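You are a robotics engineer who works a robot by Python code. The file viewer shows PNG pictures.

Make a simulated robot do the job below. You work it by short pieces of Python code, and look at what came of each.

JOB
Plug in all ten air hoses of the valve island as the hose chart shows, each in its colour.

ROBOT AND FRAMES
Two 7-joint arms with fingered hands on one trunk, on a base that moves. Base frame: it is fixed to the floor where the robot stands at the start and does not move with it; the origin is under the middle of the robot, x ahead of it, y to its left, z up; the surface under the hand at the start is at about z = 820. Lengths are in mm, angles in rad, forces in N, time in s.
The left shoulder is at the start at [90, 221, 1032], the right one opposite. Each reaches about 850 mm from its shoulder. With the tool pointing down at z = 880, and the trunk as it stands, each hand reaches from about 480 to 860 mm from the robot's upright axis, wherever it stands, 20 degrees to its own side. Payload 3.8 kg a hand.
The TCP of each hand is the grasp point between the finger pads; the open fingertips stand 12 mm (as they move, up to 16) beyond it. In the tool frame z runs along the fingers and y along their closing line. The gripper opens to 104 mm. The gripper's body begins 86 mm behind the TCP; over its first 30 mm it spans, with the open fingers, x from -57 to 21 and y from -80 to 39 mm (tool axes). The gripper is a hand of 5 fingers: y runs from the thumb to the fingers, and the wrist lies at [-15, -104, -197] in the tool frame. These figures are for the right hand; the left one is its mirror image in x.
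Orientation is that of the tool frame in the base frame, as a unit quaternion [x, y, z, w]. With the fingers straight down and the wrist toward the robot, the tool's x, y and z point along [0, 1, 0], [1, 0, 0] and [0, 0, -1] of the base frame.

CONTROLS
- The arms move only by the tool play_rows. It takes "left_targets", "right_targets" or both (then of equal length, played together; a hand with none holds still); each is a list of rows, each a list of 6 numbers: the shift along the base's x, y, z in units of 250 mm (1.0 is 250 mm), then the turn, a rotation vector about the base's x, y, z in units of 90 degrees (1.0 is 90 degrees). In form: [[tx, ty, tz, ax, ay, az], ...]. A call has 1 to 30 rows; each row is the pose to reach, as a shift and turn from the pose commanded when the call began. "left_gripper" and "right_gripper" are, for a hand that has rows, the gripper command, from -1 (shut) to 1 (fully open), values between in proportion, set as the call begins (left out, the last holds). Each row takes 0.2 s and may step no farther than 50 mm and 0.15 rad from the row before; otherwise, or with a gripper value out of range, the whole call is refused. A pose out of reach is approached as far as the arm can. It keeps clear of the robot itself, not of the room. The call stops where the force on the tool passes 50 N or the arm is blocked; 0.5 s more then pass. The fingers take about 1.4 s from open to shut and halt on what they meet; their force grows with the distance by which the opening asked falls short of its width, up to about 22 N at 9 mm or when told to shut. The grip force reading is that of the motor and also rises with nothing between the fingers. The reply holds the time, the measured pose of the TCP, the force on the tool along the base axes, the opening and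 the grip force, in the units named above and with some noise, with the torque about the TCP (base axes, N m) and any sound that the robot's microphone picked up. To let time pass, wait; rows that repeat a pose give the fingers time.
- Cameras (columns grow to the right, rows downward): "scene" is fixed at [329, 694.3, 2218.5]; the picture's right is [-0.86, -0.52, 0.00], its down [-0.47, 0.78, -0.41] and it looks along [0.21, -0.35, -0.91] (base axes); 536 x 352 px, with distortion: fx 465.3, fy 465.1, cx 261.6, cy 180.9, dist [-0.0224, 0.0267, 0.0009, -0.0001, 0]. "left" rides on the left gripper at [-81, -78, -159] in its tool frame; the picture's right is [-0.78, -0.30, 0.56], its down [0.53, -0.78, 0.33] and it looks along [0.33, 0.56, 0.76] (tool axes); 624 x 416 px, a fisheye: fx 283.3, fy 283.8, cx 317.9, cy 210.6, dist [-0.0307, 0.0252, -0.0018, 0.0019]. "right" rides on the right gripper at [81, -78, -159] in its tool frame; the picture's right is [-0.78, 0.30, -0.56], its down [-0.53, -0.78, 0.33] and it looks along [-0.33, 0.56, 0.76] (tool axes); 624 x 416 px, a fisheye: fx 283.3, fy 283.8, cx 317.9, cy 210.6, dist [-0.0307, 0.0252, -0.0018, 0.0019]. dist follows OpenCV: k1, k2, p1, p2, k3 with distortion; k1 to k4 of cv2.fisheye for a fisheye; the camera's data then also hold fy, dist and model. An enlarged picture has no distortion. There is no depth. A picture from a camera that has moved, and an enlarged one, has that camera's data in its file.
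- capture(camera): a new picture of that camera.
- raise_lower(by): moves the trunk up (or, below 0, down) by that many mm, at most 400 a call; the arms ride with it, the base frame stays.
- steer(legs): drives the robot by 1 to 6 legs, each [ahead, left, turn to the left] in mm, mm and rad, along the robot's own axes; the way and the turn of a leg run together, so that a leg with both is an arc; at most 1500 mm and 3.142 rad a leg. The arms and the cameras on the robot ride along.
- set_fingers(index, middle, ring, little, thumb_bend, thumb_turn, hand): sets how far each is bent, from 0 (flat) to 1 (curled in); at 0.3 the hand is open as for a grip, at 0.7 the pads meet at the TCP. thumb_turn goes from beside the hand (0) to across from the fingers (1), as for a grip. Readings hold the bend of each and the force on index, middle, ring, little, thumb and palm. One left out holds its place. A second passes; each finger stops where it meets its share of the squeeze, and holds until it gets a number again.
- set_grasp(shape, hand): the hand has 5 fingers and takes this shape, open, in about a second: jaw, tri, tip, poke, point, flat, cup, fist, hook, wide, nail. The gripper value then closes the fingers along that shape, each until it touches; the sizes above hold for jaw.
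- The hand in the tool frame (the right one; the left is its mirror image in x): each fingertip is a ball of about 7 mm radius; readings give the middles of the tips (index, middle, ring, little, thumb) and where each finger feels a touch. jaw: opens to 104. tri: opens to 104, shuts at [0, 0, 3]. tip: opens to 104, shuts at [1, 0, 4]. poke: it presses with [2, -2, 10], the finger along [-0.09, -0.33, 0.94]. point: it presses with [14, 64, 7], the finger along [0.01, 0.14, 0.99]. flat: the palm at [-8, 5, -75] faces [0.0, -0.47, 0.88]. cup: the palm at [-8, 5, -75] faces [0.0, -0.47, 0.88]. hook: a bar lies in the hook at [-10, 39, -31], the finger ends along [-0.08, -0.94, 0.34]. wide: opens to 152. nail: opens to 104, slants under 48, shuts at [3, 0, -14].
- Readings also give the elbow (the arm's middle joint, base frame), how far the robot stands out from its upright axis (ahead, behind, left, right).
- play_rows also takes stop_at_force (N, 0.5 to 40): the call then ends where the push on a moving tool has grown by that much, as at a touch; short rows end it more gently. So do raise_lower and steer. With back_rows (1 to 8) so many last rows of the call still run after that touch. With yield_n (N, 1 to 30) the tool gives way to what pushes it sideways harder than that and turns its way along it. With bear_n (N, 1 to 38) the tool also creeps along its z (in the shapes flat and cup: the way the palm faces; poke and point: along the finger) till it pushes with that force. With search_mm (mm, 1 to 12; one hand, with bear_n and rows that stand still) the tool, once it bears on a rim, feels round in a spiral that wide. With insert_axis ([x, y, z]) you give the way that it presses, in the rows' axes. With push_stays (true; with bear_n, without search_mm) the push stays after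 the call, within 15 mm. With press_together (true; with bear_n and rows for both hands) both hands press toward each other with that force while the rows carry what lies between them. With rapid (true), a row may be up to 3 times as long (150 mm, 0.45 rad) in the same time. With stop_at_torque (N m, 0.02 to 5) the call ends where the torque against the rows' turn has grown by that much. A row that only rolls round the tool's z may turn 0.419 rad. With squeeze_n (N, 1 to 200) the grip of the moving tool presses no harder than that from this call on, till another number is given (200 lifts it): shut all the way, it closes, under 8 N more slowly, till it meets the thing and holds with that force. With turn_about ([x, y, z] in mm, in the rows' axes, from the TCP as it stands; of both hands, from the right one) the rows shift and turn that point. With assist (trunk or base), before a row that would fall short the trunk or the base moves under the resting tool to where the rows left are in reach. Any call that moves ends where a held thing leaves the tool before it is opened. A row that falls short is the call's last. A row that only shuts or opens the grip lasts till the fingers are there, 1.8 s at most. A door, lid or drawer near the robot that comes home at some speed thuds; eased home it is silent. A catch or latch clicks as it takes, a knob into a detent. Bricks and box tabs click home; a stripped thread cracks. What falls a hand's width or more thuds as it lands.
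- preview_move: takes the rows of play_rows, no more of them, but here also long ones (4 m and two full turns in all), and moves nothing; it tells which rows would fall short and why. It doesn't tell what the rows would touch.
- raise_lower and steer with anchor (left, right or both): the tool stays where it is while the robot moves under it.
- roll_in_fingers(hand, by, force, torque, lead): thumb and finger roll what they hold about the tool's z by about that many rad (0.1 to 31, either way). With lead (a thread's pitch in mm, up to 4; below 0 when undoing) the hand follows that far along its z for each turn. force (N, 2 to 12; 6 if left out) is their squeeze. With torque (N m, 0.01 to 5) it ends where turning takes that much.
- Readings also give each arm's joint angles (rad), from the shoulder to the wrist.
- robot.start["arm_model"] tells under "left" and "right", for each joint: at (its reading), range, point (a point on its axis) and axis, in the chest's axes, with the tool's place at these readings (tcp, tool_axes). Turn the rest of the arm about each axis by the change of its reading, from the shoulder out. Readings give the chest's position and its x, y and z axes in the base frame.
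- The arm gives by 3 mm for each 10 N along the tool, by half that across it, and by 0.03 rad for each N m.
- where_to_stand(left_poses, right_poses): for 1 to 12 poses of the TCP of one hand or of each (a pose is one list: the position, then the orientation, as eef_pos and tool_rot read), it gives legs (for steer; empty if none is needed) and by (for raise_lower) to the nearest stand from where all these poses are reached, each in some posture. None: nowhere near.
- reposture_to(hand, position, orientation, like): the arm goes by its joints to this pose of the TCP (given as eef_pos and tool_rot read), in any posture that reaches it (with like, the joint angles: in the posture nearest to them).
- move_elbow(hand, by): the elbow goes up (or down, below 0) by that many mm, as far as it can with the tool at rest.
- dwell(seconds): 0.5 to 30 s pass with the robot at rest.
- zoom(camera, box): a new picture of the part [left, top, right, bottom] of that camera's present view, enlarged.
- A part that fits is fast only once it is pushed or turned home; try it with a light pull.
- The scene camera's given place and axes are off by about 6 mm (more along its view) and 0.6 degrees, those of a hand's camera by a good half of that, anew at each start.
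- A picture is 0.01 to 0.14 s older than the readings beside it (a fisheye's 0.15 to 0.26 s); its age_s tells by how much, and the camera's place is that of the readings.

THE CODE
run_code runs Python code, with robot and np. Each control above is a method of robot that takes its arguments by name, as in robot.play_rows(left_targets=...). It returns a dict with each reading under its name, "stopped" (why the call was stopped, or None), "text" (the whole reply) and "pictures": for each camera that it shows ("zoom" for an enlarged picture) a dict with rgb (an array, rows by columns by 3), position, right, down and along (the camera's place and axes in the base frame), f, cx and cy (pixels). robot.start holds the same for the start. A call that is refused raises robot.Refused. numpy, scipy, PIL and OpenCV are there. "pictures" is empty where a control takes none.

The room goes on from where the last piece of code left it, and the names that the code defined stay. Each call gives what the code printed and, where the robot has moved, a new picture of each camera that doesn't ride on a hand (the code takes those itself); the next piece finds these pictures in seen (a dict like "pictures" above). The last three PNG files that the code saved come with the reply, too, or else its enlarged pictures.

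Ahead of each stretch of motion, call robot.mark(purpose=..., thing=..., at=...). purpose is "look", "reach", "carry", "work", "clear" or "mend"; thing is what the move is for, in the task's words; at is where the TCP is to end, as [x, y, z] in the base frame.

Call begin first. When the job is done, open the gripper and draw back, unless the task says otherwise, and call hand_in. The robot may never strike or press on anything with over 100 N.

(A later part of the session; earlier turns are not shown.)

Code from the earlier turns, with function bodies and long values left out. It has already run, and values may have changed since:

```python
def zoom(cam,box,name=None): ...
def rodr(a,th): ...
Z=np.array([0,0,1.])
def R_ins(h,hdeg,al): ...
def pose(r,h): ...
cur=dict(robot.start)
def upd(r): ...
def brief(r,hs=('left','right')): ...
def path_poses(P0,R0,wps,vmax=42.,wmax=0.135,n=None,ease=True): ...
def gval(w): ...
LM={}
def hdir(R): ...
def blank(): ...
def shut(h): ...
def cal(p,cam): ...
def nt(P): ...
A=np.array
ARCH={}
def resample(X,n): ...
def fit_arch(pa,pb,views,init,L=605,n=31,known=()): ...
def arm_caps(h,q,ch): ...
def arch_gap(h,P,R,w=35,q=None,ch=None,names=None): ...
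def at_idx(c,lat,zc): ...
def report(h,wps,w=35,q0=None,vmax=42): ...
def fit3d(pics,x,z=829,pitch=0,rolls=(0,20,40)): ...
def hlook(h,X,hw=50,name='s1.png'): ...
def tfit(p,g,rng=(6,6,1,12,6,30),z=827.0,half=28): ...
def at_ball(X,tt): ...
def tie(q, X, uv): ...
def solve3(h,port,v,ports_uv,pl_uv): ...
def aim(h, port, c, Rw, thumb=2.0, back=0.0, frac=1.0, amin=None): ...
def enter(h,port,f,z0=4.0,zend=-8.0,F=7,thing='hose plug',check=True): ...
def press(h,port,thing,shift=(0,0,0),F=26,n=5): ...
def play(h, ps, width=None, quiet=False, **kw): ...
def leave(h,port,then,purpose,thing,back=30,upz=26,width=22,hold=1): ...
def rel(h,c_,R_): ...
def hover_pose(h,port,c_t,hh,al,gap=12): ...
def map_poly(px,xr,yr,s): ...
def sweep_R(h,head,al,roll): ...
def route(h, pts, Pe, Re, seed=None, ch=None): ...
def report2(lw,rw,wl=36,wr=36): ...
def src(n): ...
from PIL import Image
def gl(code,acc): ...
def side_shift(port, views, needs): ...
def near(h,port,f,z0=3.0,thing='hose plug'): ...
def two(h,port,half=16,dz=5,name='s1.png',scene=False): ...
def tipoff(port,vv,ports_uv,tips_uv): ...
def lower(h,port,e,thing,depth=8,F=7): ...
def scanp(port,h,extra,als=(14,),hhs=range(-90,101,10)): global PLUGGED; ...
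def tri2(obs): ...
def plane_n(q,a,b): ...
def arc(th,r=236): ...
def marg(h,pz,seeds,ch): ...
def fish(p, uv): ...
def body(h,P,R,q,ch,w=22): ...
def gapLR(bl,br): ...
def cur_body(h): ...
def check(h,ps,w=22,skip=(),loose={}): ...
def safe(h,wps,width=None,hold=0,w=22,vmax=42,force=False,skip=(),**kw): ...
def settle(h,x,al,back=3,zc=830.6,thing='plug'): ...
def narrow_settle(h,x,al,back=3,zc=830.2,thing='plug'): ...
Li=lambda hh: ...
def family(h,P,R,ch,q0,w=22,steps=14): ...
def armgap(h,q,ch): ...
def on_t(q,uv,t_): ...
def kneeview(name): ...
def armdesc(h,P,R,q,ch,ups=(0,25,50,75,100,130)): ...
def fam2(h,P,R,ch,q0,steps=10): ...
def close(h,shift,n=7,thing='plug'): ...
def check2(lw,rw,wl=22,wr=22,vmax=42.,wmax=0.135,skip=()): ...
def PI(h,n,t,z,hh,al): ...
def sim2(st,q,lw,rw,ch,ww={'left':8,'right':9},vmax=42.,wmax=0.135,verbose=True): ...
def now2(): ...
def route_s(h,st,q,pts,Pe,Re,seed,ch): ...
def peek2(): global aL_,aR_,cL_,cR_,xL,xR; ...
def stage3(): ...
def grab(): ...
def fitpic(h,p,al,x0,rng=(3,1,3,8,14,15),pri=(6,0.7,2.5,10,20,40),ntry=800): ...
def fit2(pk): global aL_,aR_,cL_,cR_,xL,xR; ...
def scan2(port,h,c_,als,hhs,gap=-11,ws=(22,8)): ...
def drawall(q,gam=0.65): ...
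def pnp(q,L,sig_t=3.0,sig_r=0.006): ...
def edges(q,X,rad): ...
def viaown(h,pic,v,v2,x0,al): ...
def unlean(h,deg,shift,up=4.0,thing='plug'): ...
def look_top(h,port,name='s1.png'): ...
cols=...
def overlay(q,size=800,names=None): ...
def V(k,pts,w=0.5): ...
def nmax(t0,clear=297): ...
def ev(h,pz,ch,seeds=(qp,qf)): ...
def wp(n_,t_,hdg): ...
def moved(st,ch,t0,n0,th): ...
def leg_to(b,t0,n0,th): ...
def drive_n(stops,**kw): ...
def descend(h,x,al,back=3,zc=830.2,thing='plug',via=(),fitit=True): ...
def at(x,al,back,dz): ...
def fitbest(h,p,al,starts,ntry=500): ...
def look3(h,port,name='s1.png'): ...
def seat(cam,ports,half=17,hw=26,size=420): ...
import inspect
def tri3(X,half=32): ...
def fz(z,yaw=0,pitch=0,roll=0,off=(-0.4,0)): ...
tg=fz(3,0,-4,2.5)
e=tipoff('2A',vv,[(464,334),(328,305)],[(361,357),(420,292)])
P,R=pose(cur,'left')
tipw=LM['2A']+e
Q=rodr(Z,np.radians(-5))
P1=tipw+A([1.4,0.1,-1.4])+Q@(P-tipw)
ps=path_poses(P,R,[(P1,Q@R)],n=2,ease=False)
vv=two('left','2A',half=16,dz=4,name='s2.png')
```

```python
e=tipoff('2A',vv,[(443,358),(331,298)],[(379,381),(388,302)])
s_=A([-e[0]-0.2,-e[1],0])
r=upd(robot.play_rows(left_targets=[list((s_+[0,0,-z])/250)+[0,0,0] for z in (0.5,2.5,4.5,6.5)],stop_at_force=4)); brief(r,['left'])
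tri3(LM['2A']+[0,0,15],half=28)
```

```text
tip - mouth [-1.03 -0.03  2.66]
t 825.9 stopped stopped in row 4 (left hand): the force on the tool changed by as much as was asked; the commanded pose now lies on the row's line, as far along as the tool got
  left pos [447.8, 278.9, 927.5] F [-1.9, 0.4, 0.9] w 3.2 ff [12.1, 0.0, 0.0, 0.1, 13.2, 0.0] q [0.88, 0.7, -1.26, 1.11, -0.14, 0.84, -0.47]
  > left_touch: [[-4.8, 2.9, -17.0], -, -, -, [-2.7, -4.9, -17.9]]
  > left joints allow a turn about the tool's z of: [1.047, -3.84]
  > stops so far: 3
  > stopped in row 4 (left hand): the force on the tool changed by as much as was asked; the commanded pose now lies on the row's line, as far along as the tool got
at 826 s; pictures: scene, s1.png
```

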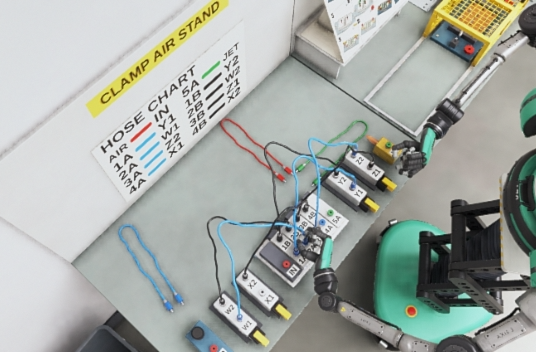

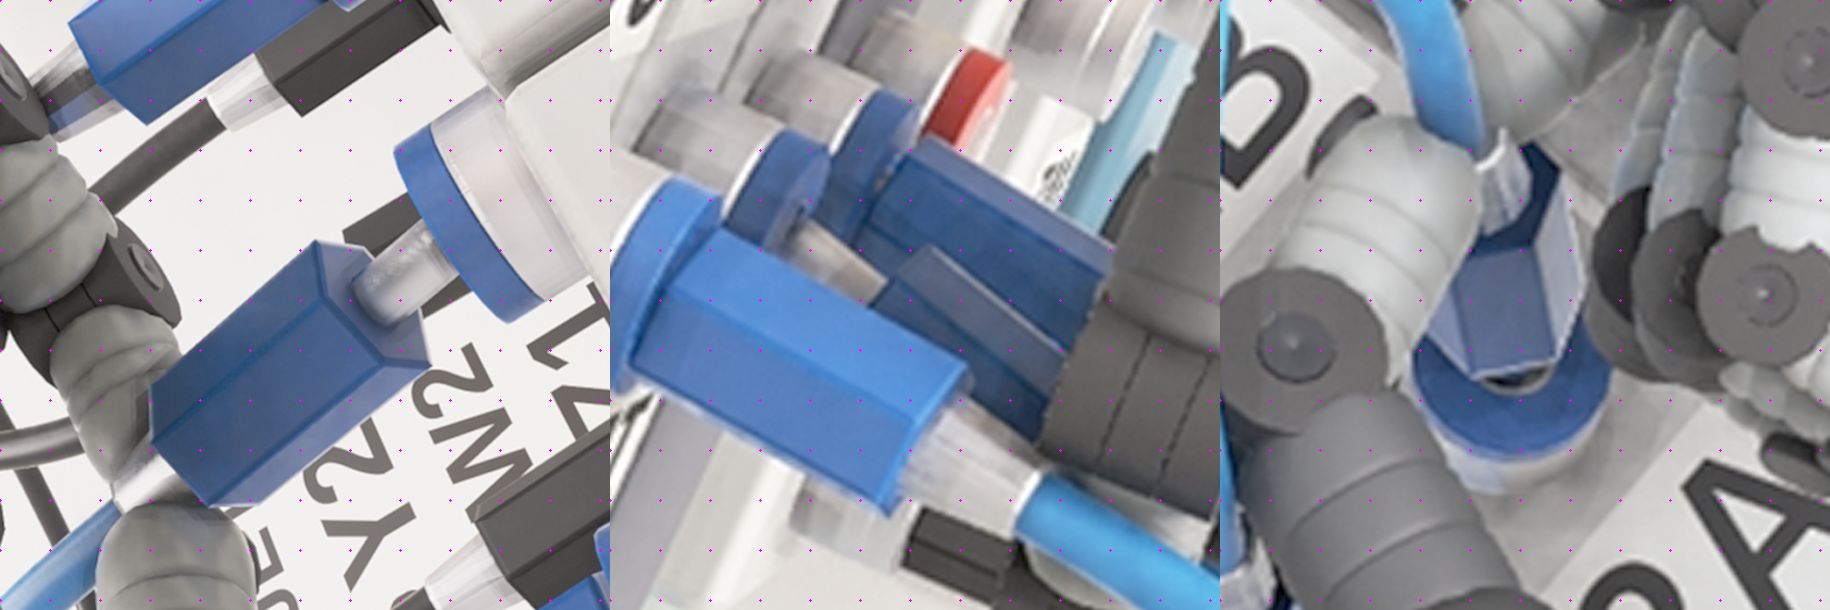

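```python
P,R=pose(cur,'left'); R0_=R_ins('left',3,8) if 'left' in inspect.signature(R_ins).parameters or True else None
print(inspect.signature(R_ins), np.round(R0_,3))
pk=A([-4,-1,-17.]); pin0=A([438.9,284.0,922.9])+R0_@pk; pin=P+R@pk; print(pin0,pin)
R1=rodr(Z,np.radians(-2))@R0_; P1=np.r_[pin0[:2]+[-0.7,0.5],pin[2]]-R1@pk
ps=path_poses(P,R,[(P1,R1)],n=5,ease=False)
r=play('left',ps+[ps[-1]],bear_n=4,insert_axis=[0,0,-1])
tri3(LM['2A']+[0,0,22],half=30)
```

```text
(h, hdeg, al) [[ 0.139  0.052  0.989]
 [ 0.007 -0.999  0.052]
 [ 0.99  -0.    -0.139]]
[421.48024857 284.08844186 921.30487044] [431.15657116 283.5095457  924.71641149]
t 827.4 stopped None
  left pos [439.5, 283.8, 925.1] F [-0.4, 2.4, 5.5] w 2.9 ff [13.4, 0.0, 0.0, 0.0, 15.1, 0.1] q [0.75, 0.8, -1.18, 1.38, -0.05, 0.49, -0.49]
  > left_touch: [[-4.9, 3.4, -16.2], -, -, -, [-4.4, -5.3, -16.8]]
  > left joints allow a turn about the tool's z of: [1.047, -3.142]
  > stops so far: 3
at 827 s; pictures: scene, s1.png
```

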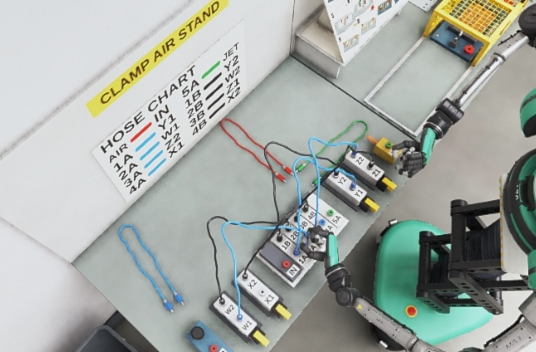

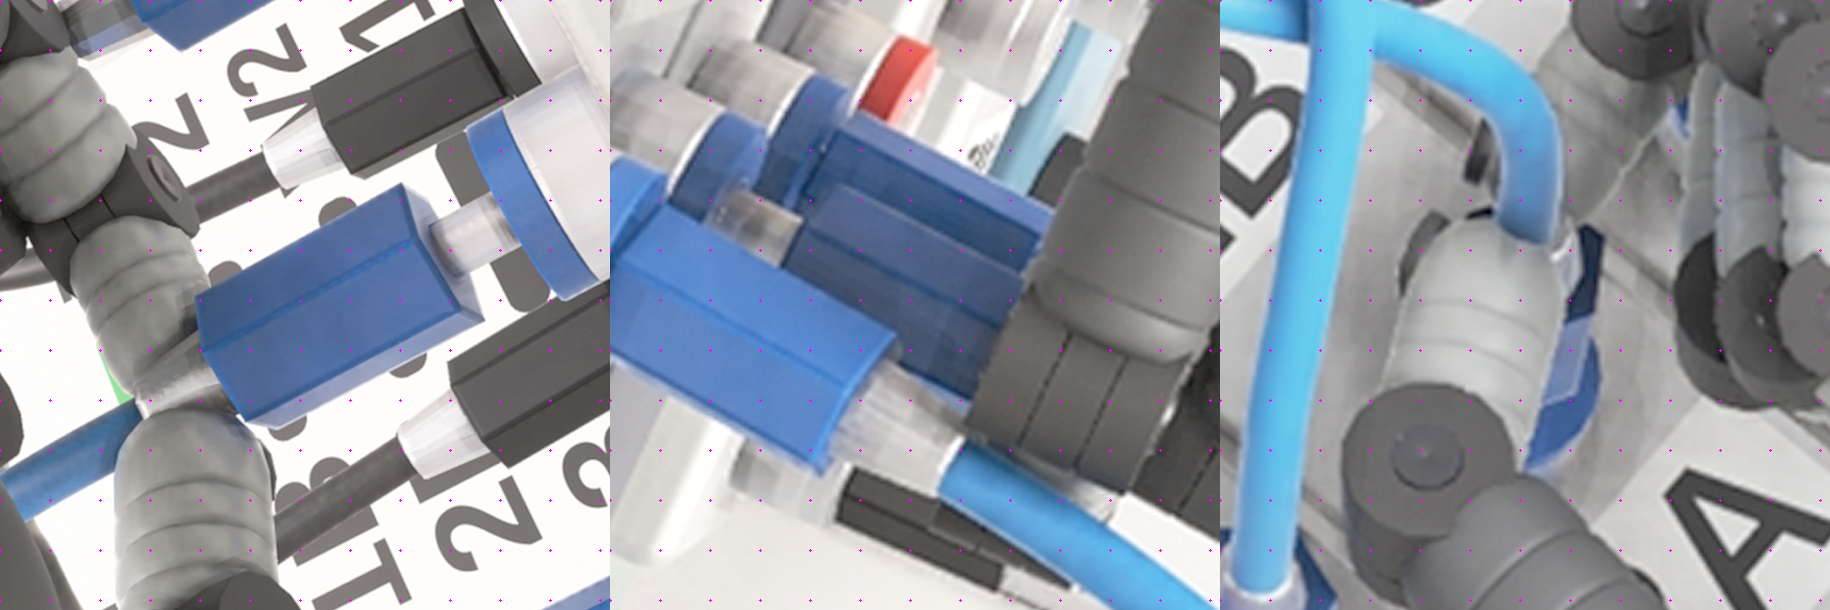

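```python
P,R=pose(cur,'left'); pin=P+R@pk
R1=R_ins('left',-9,8); P1=pin+[-0.5,1.2,0]-R1@pk
ps=path_poses(P,R,[(P1,R1)],n=3,ease=False)
r=play('left',ps+[ps[-1]],bear_n=4,insert_axis=[0,0,-1])
tri3(LM['2A']+[0,0,22],half=30)
```

```text
t 828.8 stopped None
  left pos [438.8, 281.2, 924.3] F [0.9, -0.6, 2.7] w 2.9 ff [12.7, 0.0, 0.0, 0.0, 14.4, 0.0] q [0.86, 0.77, -1.27, 1.22, -0.13, 0.73, -0.4]
  > left_touch: [[-5.4, 2.8, -15.4], -, -, -, [-4.1, -6.0, -17.6]]
  > left joints allow a turn about the tool's z of: [1.222, -3.84]
  > stops so far: 3
at 829 s; pictures: scene, s1.png
```

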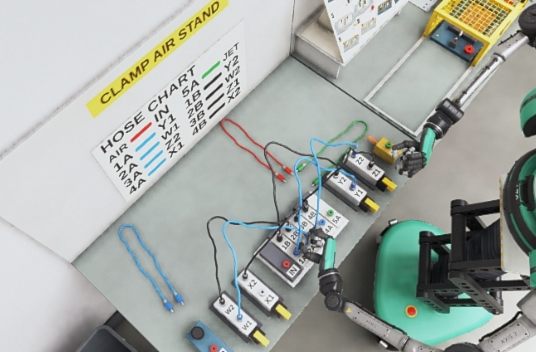

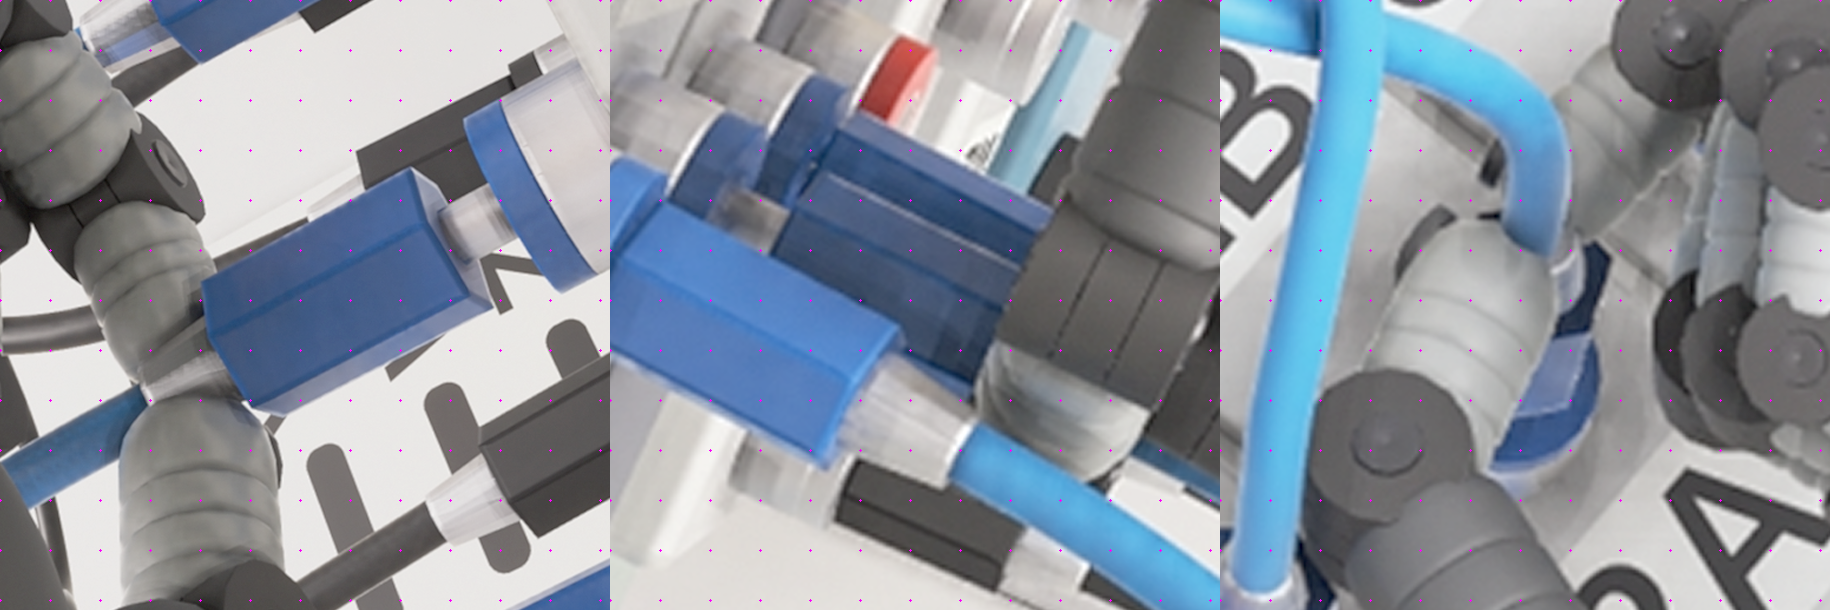

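```python
robot.mark(purpose='mend',thing='press the blue plug home in 2A',at=[438,284,915])
r=upd(robot.play_rows(left_targets=[[-0.5/250,2/250,0,0,0,0]]+[[-1.5/250,3.5/250,0,0,0,0]]*6,bear_n=26,insert_axis=[0,0,-1])); brief(r,['left'])
tri3(LM['2A']+[0,0,20])
```

```text
t 830.6 stopped None
  left pos [439.6, 282.2, 912.3] F [1.2, -1.5, 24.3] w 1.9 ff [22.3, 0.0, 0.1, 0.1, 16.3, 0.0] q [0.85, 0.73, -1.26, 1.15, -0.13, 0.77, -0.42]
  > left_mean force: [2.29, -1.49, 16.98]
  > left_touch: [[-5.2, 5.3, -15.3], -, -, -, [0.5, -2.9, -19.2]]
  > right_mean force: [0.0, -0.26, -0.05]
  > left joints allow a turn about the tool's z of: [1.047, -3.84]
  > heard: snap
  > stops so far: 3
at 831 s; pictures: scene, s1.png
```

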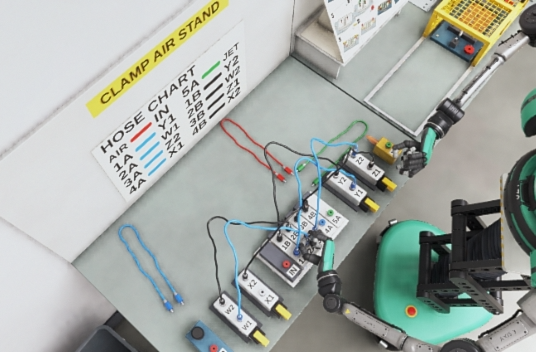

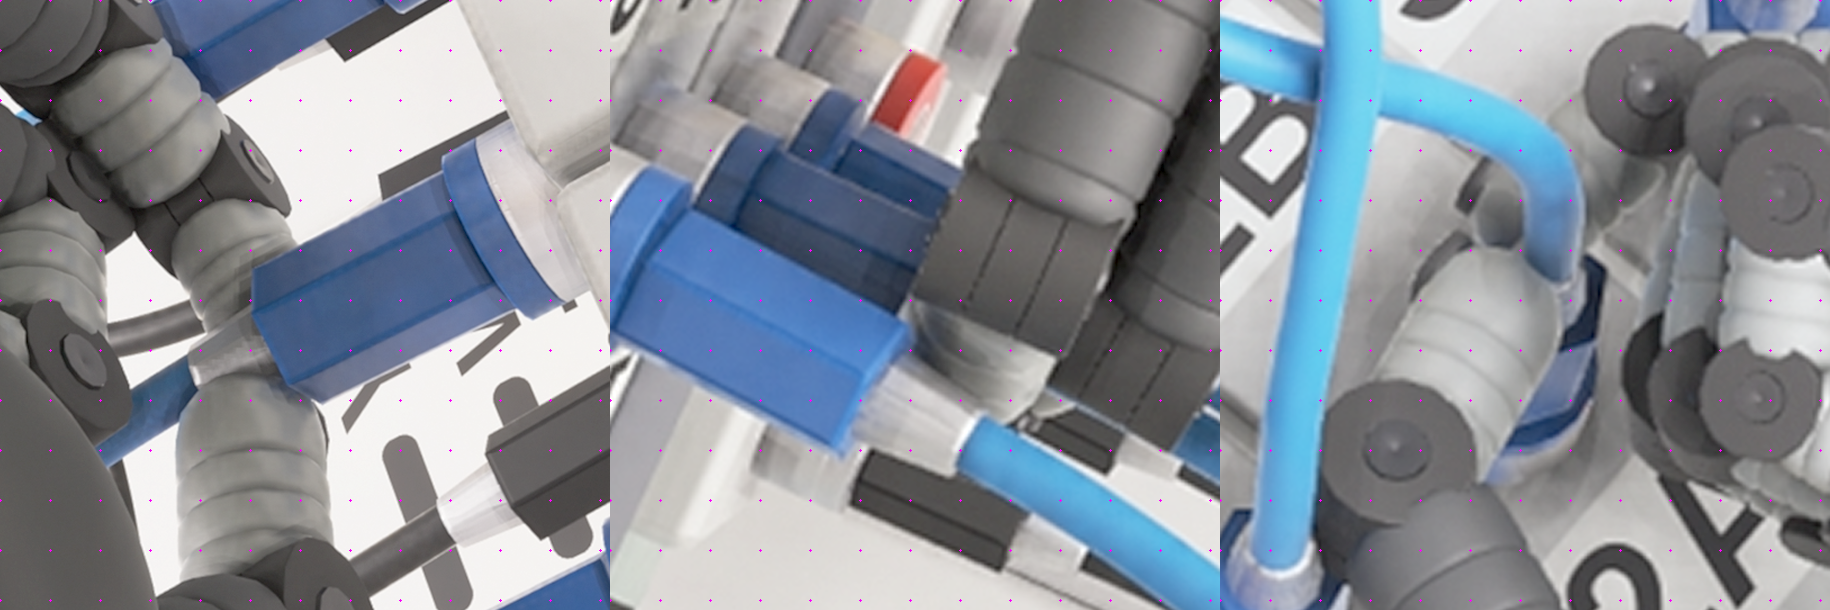

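```python
robot.mark(purpose='work',thing='light pull on the plug in 2A',at=[438,284,919])
r=upd(robot.play_rows(left_targets=[[a/250 for a in s]+[0,0,0] for s in ([0.3,-0.4,5],[0.7,-0.8,10],[1,-1.2,14],[1,-1.5,17],[1,-1.5,18],[1,-1.5,18])])); brief(r,['left'])
tri3(LM['2A']+[0,0,20])
```

```text
t 831.9 stopped None
  left pos [438.7, 283.6, 915.1] F [2.3, -1.6, -4.7] w 2.1 ff [17.0, 0.0, 0.0, 0.0, 15.2, 0.1] q [0.86, 0.76, -1.27, 1.2, -0.13, 0.74, -0.4]
  > left_touch: [[-4.7, 3.7, -16.5], -, -, -, [-2.5, -2.4, -19.2]]
  > left joints allow a turn about the tool's z of: [1.047, -3.84]
  > stops so far: 3
at 832 s; pictures: scene, s1.png
```

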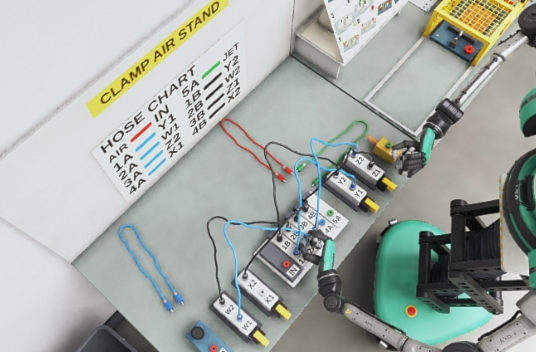

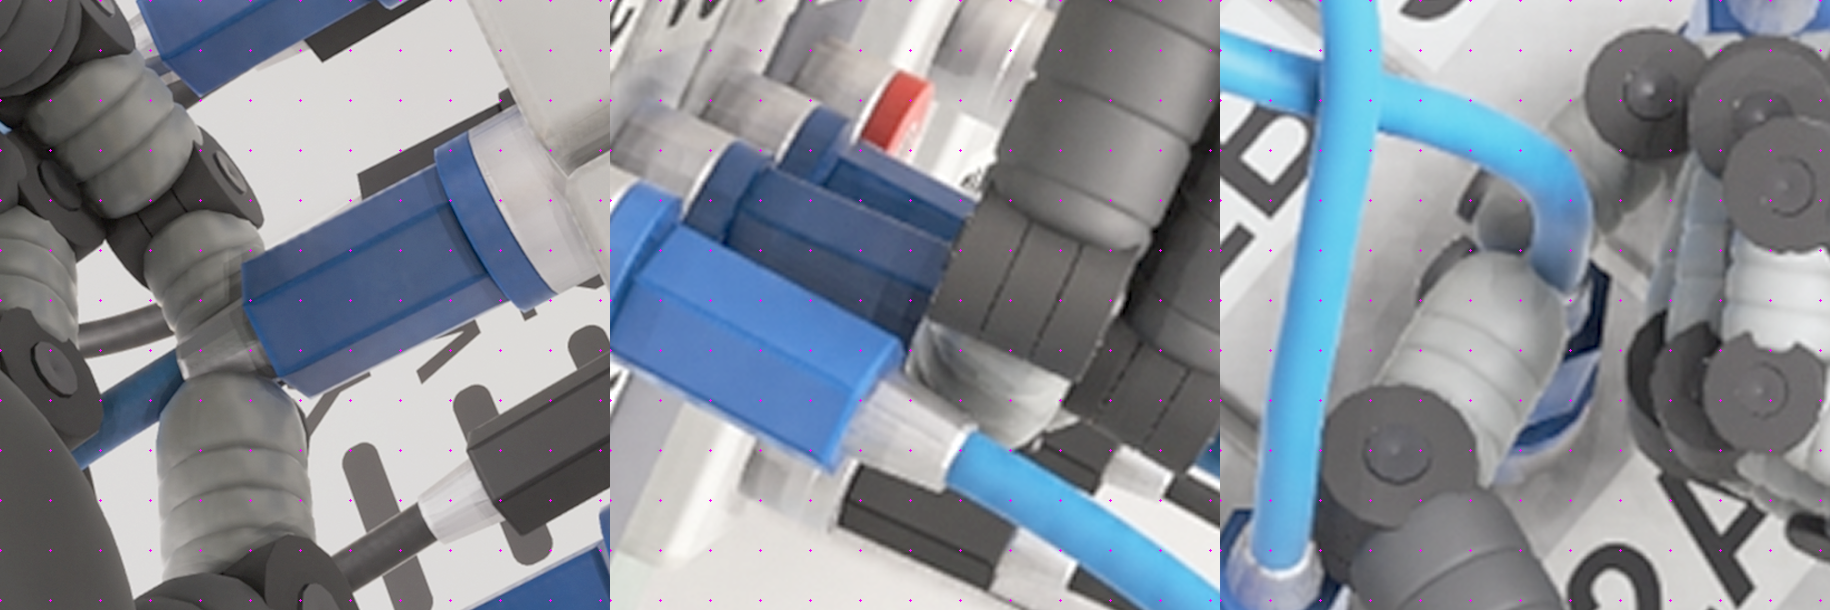

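```python
r=upd(robot.play_rows(left_targets=[[a/250 for a in s]+[0,0,0] for s in ([1.2,-0.8,1.5],[1.2,-0.8,1.5],[1.2,-0.8,1.5])])); brief(r,['left'])
tri3(LM['2A']+[0,0,20])
```

```text
t 832.6 stopped None
  left pos [439.7, 283.4, 916.2] F [1.1, -1.1, -5.6] w 2.1 ff [16.4, 0.0, 0.1, 0.0, 14.5, 0.0] q [0.86, 0.75, -1.26, 1.19, -0.13, 0.74, -0.41]
  > left_mean force: [1.21, -0.18, -5.22]
  > left_touch: [[-5.1, 2.4, -16.5], -, -, -, [-2.3, -2.0, -19.2]]
  > right_mean force: [-0.2, -0.06, 0.17]
  > left joints allow a turn about the tool's z of: [1.047, -3.84]
  > stops so far: 3
at 833 s; pictures: scene, s1.png
```

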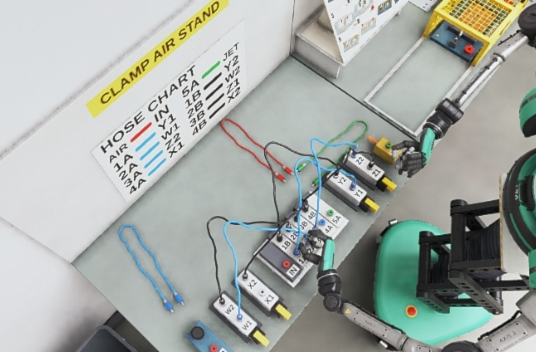

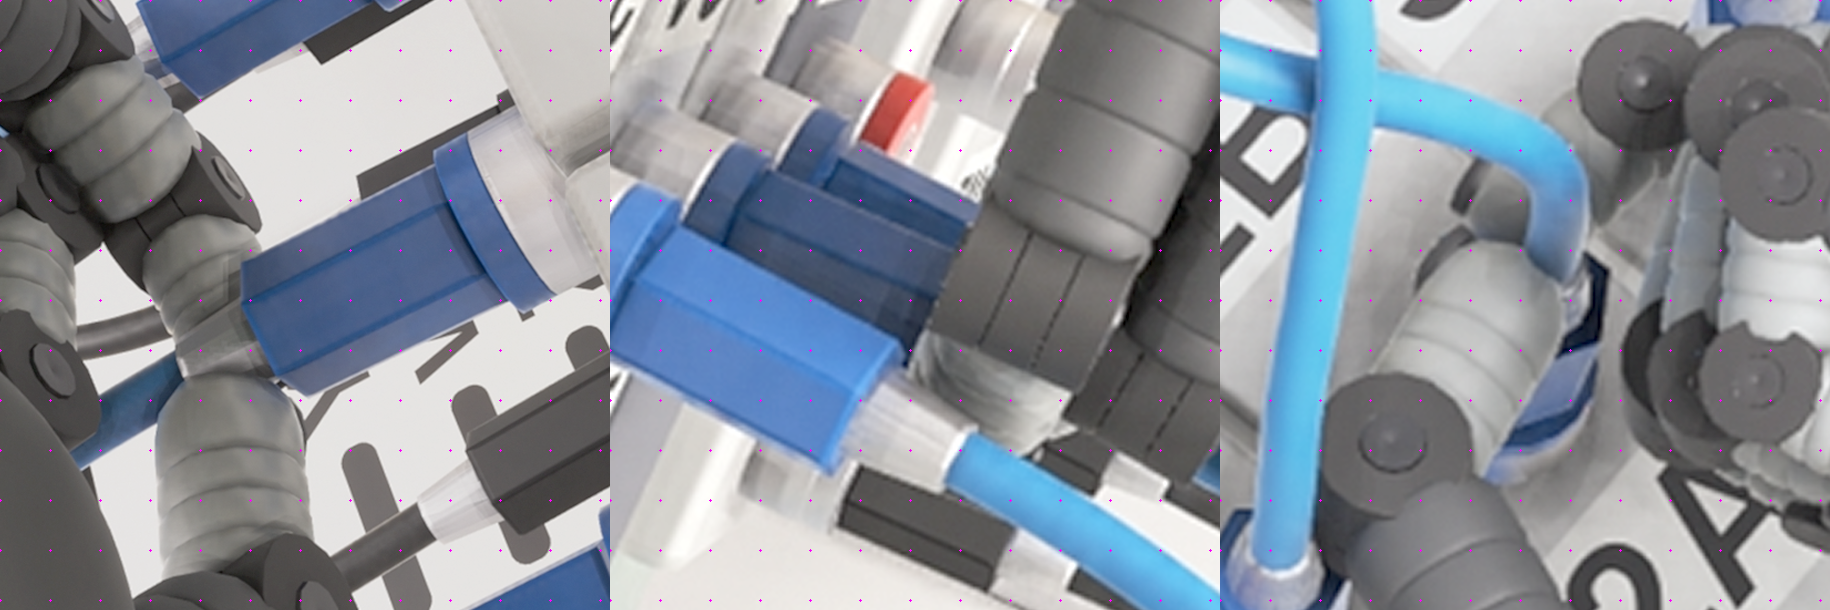

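```python
P,R=pose(cur,'left'); d=hdir(R)
robot.mark(purpose='clear',thing='plug in 2A',at=[float(v) for v in P-d*60+[0,0,35]])
rows=[[0,0,-3],[0,0,-3],[0,0,-2.5]]+[list(-d*a+[0,0,b]) for a,b in ((6,-1),(16,3),(30,12),(46,24),(60,36))]
r=upd(robot.play_rows(left_targets=[[x/250 for x in s]+[0,0,0] for s in rows],left_gripper=gval(11))); brief(r,['left'])
a=seat('left',['1A','2A','3A'],size=440); b=seat('right',['2A'],size=440)
Image.fromarray(np.hstack([a,b])).save('s1.png')
```

```text
t 834.8 stopped None
  left pos [378.7, 291.5, 952.9] F [0.3, -0.4, 0.4] w 13.5 ff [0.0, 0.0, 0.0, 0.0, 0.0, 0.0] q [0.78, 1.02, -1.22, 1.54, -0.1, 0.66, -0.4]
  > left joints allow a turn about the tool's z of: [0.873, -3.84]
  > stops so far: 3
at 835 s; pictures: scene, s1.png
```

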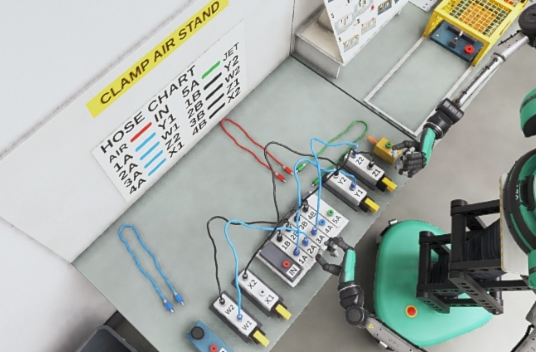

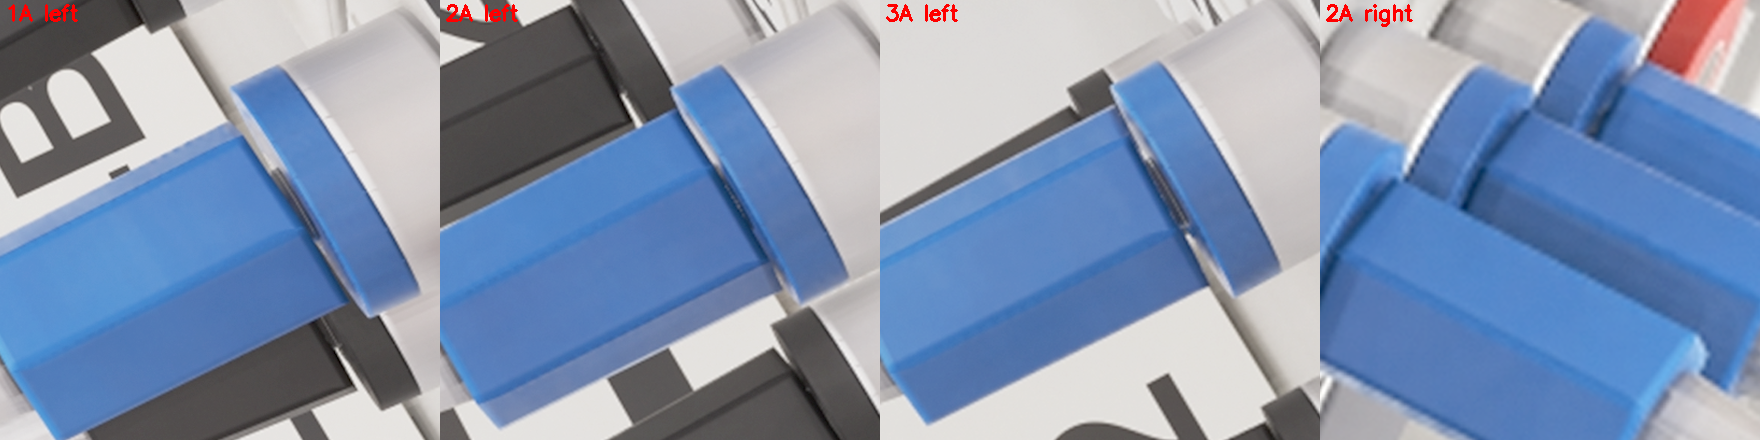

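```python
try:
    a=seat('left',['W1','W2','X2'],size=440); b=seat('right',['W1'],size=440)
    Image.fromarray(np.hstack([a,b])).save('s1.png')
except Exception as ex: print(ex); blank()
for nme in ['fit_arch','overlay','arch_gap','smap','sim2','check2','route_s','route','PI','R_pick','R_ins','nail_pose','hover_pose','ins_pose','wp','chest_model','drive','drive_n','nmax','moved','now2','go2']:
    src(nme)
```

```text
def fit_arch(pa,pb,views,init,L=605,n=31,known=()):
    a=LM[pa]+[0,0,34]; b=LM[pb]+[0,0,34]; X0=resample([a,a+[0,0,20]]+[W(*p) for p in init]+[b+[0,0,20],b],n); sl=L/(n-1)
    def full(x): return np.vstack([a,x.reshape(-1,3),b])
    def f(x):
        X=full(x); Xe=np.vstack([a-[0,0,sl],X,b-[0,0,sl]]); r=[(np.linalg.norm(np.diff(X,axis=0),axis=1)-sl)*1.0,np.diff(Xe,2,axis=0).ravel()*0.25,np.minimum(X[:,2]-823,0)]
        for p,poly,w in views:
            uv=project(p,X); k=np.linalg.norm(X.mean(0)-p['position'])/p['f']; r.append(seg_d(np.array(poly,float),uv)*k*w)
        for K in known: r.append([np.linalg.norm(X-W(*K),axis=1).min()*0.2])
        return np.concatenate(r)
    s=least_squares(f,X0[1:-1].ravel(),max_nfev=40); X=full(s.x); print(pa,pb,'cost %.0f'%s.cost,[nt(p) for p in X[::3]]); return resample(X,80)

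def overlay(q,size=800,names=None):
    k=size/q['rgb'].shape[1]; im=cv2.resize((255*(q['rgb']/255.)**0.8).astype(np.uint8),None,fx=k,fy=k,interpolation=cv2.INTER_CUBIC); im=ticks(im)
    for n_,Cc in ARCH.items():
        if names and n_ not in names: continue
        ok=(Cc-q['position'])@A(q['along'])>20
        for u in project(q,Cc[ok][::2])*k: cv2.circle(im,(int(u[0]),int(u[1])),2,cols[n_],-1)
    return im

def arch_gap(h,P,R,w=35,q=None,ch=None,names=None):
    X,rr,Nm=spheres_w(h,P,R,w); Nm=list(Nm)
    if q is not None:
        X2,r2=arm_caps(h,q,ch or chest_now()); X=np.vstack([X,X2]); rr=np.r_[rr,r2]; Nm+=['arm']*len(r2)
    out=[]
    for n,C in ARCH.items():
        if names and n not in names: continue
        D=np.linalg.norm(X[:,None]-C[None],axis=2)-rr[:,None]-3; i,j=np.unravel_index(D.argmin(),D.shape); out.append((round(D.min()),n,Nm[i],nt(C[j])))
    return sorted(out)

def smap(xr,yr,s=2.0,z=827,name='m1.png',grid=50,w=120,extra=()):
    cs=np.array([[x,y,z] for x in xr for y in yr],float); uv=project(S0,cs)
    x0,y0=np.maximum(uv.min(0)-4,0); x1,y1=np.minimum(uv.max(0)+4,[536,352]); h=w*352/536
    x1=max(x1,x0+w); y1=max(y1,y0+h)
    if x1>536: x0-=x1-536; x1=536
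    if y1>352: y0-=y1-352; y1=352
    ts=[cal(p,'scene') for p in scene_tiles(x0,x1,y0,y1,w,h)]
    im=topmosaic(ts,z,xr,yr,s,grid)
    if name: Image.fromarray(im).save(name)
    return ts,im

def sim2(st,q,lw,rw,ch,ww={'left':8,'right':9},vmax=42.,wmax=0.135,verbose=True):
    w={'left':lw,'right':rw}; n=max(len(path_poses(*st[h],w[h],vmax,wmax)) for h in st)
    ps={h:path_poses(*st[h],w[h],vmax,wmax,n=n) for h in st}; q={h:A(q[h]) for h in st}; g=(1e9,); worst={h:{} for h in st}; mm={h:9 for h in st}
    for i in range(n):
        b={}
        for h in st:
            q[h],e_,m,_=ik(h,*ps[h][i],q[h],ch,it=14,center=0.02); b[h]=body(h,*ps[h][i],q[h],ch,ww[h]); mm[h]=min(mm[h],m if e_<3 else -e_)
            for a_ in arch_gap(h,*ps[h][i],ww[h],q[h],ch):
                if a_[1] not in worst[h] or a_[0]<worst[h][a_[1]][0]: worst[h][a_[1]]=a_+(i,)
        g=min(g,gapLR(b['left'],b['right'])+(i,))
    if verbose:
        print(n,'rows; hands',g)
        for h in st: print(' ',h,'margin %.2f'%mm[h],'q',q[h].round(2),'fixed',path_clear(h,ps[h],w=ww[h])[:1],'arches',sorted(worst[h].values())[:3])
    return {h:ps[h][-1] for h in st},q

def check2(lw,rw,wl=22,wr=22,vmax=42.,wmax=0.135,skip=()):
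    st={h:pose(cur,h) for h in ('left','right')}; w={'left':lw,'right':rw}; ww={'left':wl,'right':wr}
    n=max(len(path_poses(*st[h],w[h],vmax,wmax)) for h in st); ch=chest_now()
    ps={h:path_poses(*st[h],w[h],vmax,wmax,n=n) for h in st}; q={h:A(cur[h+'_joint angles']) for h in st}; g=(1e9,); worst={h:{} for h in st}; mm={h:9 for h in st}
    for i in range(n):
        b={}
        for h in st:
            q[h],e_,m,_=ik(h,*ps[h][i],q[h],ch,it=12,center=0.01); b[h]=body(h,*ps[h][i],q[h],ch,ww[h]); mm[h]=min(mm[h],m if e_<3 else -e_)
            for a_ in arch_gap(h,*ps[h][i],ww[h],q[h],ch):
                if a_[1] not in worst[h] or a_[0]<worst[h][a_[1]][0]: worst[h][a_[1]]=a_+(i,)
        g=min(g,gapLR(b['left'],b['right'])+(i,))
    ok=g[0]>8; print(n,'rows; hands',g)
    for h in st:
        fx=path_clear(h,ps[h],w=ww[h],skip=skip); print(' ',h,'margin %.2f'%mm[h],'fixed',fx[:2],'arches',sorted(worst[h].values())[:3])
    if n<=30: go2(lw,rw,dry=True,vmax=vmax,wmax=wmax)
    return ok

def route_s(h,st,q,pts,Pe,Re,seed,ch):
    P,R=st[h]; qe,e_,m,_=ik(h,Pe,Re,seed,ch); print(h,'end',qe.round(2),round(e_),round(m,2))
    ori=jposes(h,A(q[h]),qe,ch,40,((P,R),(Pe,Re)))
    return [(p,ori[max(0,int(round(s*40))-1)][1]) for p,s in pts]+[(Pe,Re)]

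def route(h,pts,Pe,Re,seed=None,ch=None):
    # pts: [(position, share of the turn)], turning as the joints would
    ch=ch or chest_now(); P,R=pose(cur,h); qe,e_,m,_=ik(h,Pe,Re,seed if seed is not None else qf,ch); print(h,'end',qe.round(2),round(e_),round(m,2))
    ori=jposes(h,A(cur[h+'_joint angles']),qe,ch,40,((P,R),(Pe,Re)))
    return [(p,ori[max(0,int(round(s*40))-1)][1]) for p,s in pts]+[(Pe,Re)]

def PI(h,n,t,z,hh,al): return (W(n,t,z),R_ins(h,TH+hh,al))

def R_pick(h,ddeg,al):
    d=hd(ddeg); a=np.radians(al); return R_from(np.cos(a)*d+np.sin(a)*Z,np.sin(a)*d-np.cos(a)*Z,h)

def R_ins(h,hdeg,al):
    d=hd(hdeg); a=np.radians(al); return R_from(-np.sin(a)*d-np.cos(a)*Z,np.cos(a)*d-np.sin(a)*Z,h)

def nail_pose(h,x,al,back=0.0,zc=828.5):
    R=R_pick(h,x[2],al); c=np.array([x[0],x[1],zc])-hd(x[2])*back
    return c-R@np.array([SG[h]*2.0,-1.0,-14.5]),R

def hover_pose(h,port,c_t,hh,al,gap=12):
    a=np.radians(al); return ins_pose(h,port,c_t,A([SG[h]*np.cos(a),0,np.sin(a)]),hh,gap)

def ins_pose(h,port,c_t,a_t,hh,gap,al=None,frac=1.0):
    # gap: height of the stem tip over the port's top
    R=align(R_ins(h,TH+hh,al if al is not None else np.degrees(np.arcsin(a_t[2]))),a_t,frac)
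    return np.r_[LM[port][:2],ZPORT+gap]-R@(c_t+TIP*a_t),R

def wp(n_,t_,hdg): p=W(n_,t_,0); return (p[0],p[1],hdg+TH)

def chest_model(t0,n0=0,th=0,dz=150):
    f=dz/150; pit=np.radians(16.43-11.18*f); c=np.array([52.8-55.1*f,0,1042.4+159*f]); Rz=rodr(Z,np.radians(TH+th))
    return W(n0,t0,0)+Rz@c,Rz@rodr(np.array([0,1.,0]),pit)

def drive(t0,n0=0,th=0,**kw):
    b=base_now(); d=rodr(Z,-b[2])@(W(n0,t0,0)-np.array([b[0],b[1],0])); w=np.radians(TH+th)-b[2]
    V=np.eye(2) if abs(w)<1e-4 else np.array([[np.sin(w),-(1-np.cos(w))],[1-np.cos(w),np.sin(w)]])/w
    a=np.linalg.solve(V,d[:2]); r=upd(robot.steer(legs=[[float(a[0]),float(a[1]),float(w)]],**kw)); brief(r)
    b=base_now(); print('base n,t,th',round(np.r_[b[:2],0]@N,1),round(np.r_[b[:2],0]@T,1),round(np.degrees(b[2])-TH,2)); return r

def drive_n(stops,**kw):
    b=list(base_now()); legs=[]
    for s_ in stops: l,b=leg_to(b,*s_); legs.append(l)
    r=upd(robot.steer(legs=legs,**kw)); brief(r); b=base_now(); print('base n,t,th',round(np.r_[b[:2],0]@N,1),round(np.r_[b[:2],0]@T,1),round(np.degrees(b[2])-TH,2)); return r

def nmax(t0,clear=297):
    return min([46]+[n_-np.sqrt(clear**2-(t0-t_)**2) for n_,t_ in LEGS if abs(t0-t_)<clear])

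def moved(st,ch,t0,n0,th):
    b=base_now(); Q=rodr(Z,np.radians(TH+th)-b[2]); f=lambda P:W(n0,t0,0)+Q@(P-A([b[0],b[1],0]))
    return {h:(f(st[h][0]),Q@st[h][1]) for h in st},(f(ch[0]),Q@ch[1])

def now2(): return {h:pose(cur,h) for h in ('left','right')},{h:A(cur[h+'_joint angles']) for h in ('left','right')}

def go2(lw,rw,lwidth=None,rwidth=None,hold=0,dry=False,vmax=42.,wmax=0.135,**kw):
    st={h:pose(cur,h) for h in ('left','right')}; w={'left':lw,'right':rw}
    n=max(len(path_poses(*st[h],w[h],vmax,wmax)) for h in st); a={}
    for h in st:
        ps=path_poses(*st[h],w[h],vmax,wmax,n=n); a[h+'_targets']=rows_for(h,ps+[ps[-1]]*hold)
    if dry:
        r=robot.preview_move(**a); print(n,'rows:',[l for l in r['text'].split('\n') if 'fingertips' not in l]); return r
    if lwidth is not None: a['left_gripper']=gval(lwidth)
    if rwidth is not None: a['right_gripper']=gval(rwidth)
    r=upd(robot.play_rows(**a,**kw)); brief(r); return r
at 835 s; pictures: s1.png
```

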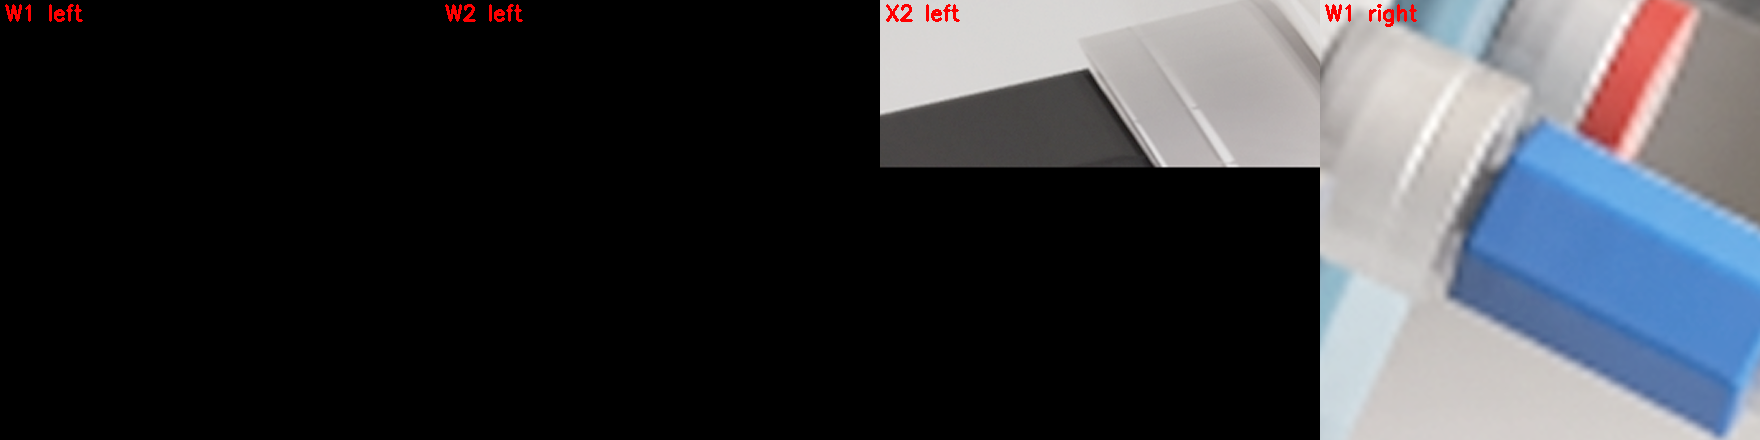

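```python
print(cols)
cols.setdefault('B4',(255,128,0))
qs=cal(zoom('scene',[185,105,405,335]),'scene'); qr=cal(robot.capture(camera='right')['pictures']['right'],'right') if False else None
im=overlay(qs,size=900)
Image.fromarray(im).save('s1.png'); print(im.shape)
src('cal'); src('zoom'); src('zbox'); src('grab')
```

```text
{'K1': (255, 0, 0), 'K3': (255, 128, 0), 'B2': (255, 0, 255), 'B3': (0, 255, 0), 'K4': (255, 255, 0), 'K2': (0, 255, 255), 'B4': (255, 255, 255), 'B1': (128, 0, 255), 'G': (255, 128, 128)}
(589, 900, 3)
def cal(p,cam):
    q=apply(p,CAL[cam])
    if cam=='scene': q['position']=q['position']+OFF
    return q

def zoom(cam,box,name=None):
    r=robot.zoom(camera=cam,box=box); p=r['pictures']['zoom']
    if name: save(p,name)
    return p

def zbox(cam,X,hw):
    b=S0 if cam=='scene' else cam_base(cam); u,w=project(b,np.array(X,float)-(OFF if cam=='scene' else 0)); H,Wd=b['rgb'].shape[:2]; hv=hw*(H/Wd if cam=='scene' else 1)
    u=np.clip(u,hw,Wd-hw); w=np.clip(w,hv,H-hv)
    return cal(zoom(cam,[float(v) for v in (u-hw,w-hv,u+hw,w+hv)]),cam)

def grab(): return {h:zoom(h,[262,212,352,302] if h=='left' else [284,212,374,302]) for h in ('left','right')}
at 835 s; pictures: s1.png
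```

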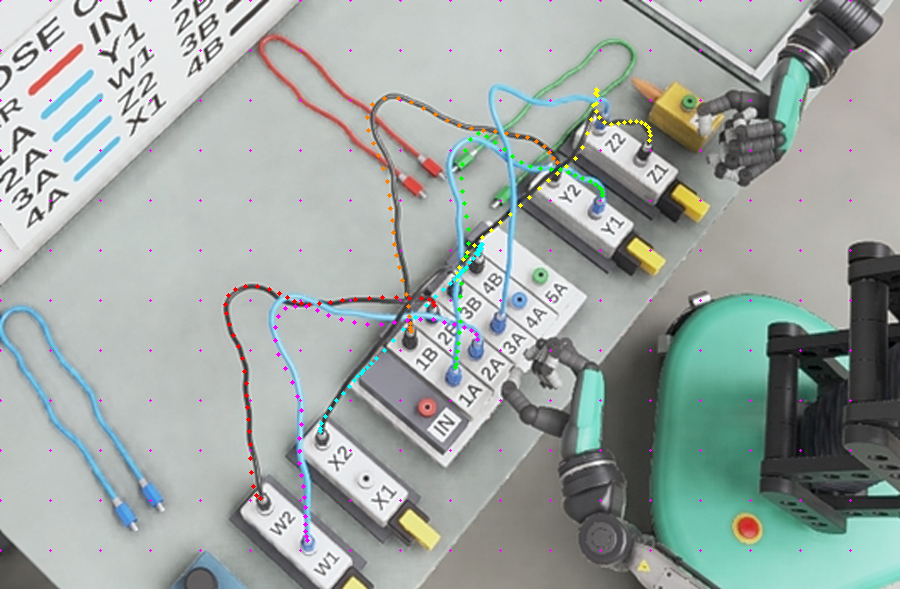

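```python
def full(cam): return cal(zoom(cam,[0,0,624,416]),cam)
pl_=full('left'); pr_=full('right'); print(pl_['rgb'].shape,pl_['f'],pr_['rgb'].shape)
Image.fromarray(np.hstack([overlay(pl_,900),overlay(pr_,900)])).save('s1.png')
for k,v_ in ARCH.items(): print(k,[nt(p) for p in v_[::10]])
```

```text
(624, 624, 3) 145.5 (624, 624, 3)
K1 [[433, 350, 918], [461, 385, 967], [517, 433, 952], [569, 449, 903], [623, 481, 901], [579, 527, 929], [518, 569, 941], [465, 618, 962]]
K3 [[433, 391, 918], [440, 391, 991], [495, 349, 1003], [550, 298, 1003], [607, 263, 1036], [565, 218, 1043], [505, 182, 1014], [458, 136, 976]]
B2 [[370, 639, 918], [386, 620, 979], [419, 588, 1030], [463, 547, 1068], [519, 505, 1064], [492, 461, 1022], [439, 416, 997], [393, 368, 968]]
B3 [[368, 392, 918], [380, 377, 988], [412, 336, 1040], [450, 295, 1087], [481, 251, 1128], [446, 216, 1079], [406, 174, 1034], [374, 137, 980]]
K4 [[432, 309, 918], [431, 288, 989], [412, 242, 1046], [392, 201, 1105], [404, 152, 1153], [413, 118, 1098], [391, 88, 1036], [375, 39, 982]]
K2 [[432, 269, 918], [425, 284, 991], [411, 330, 1050], [400, 371, 1113], [397, 428, 1160], [405, 488, 1124], [421, 497, 1050], [432, 528, 983]]
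at 835 s; pictures: s1.png
```

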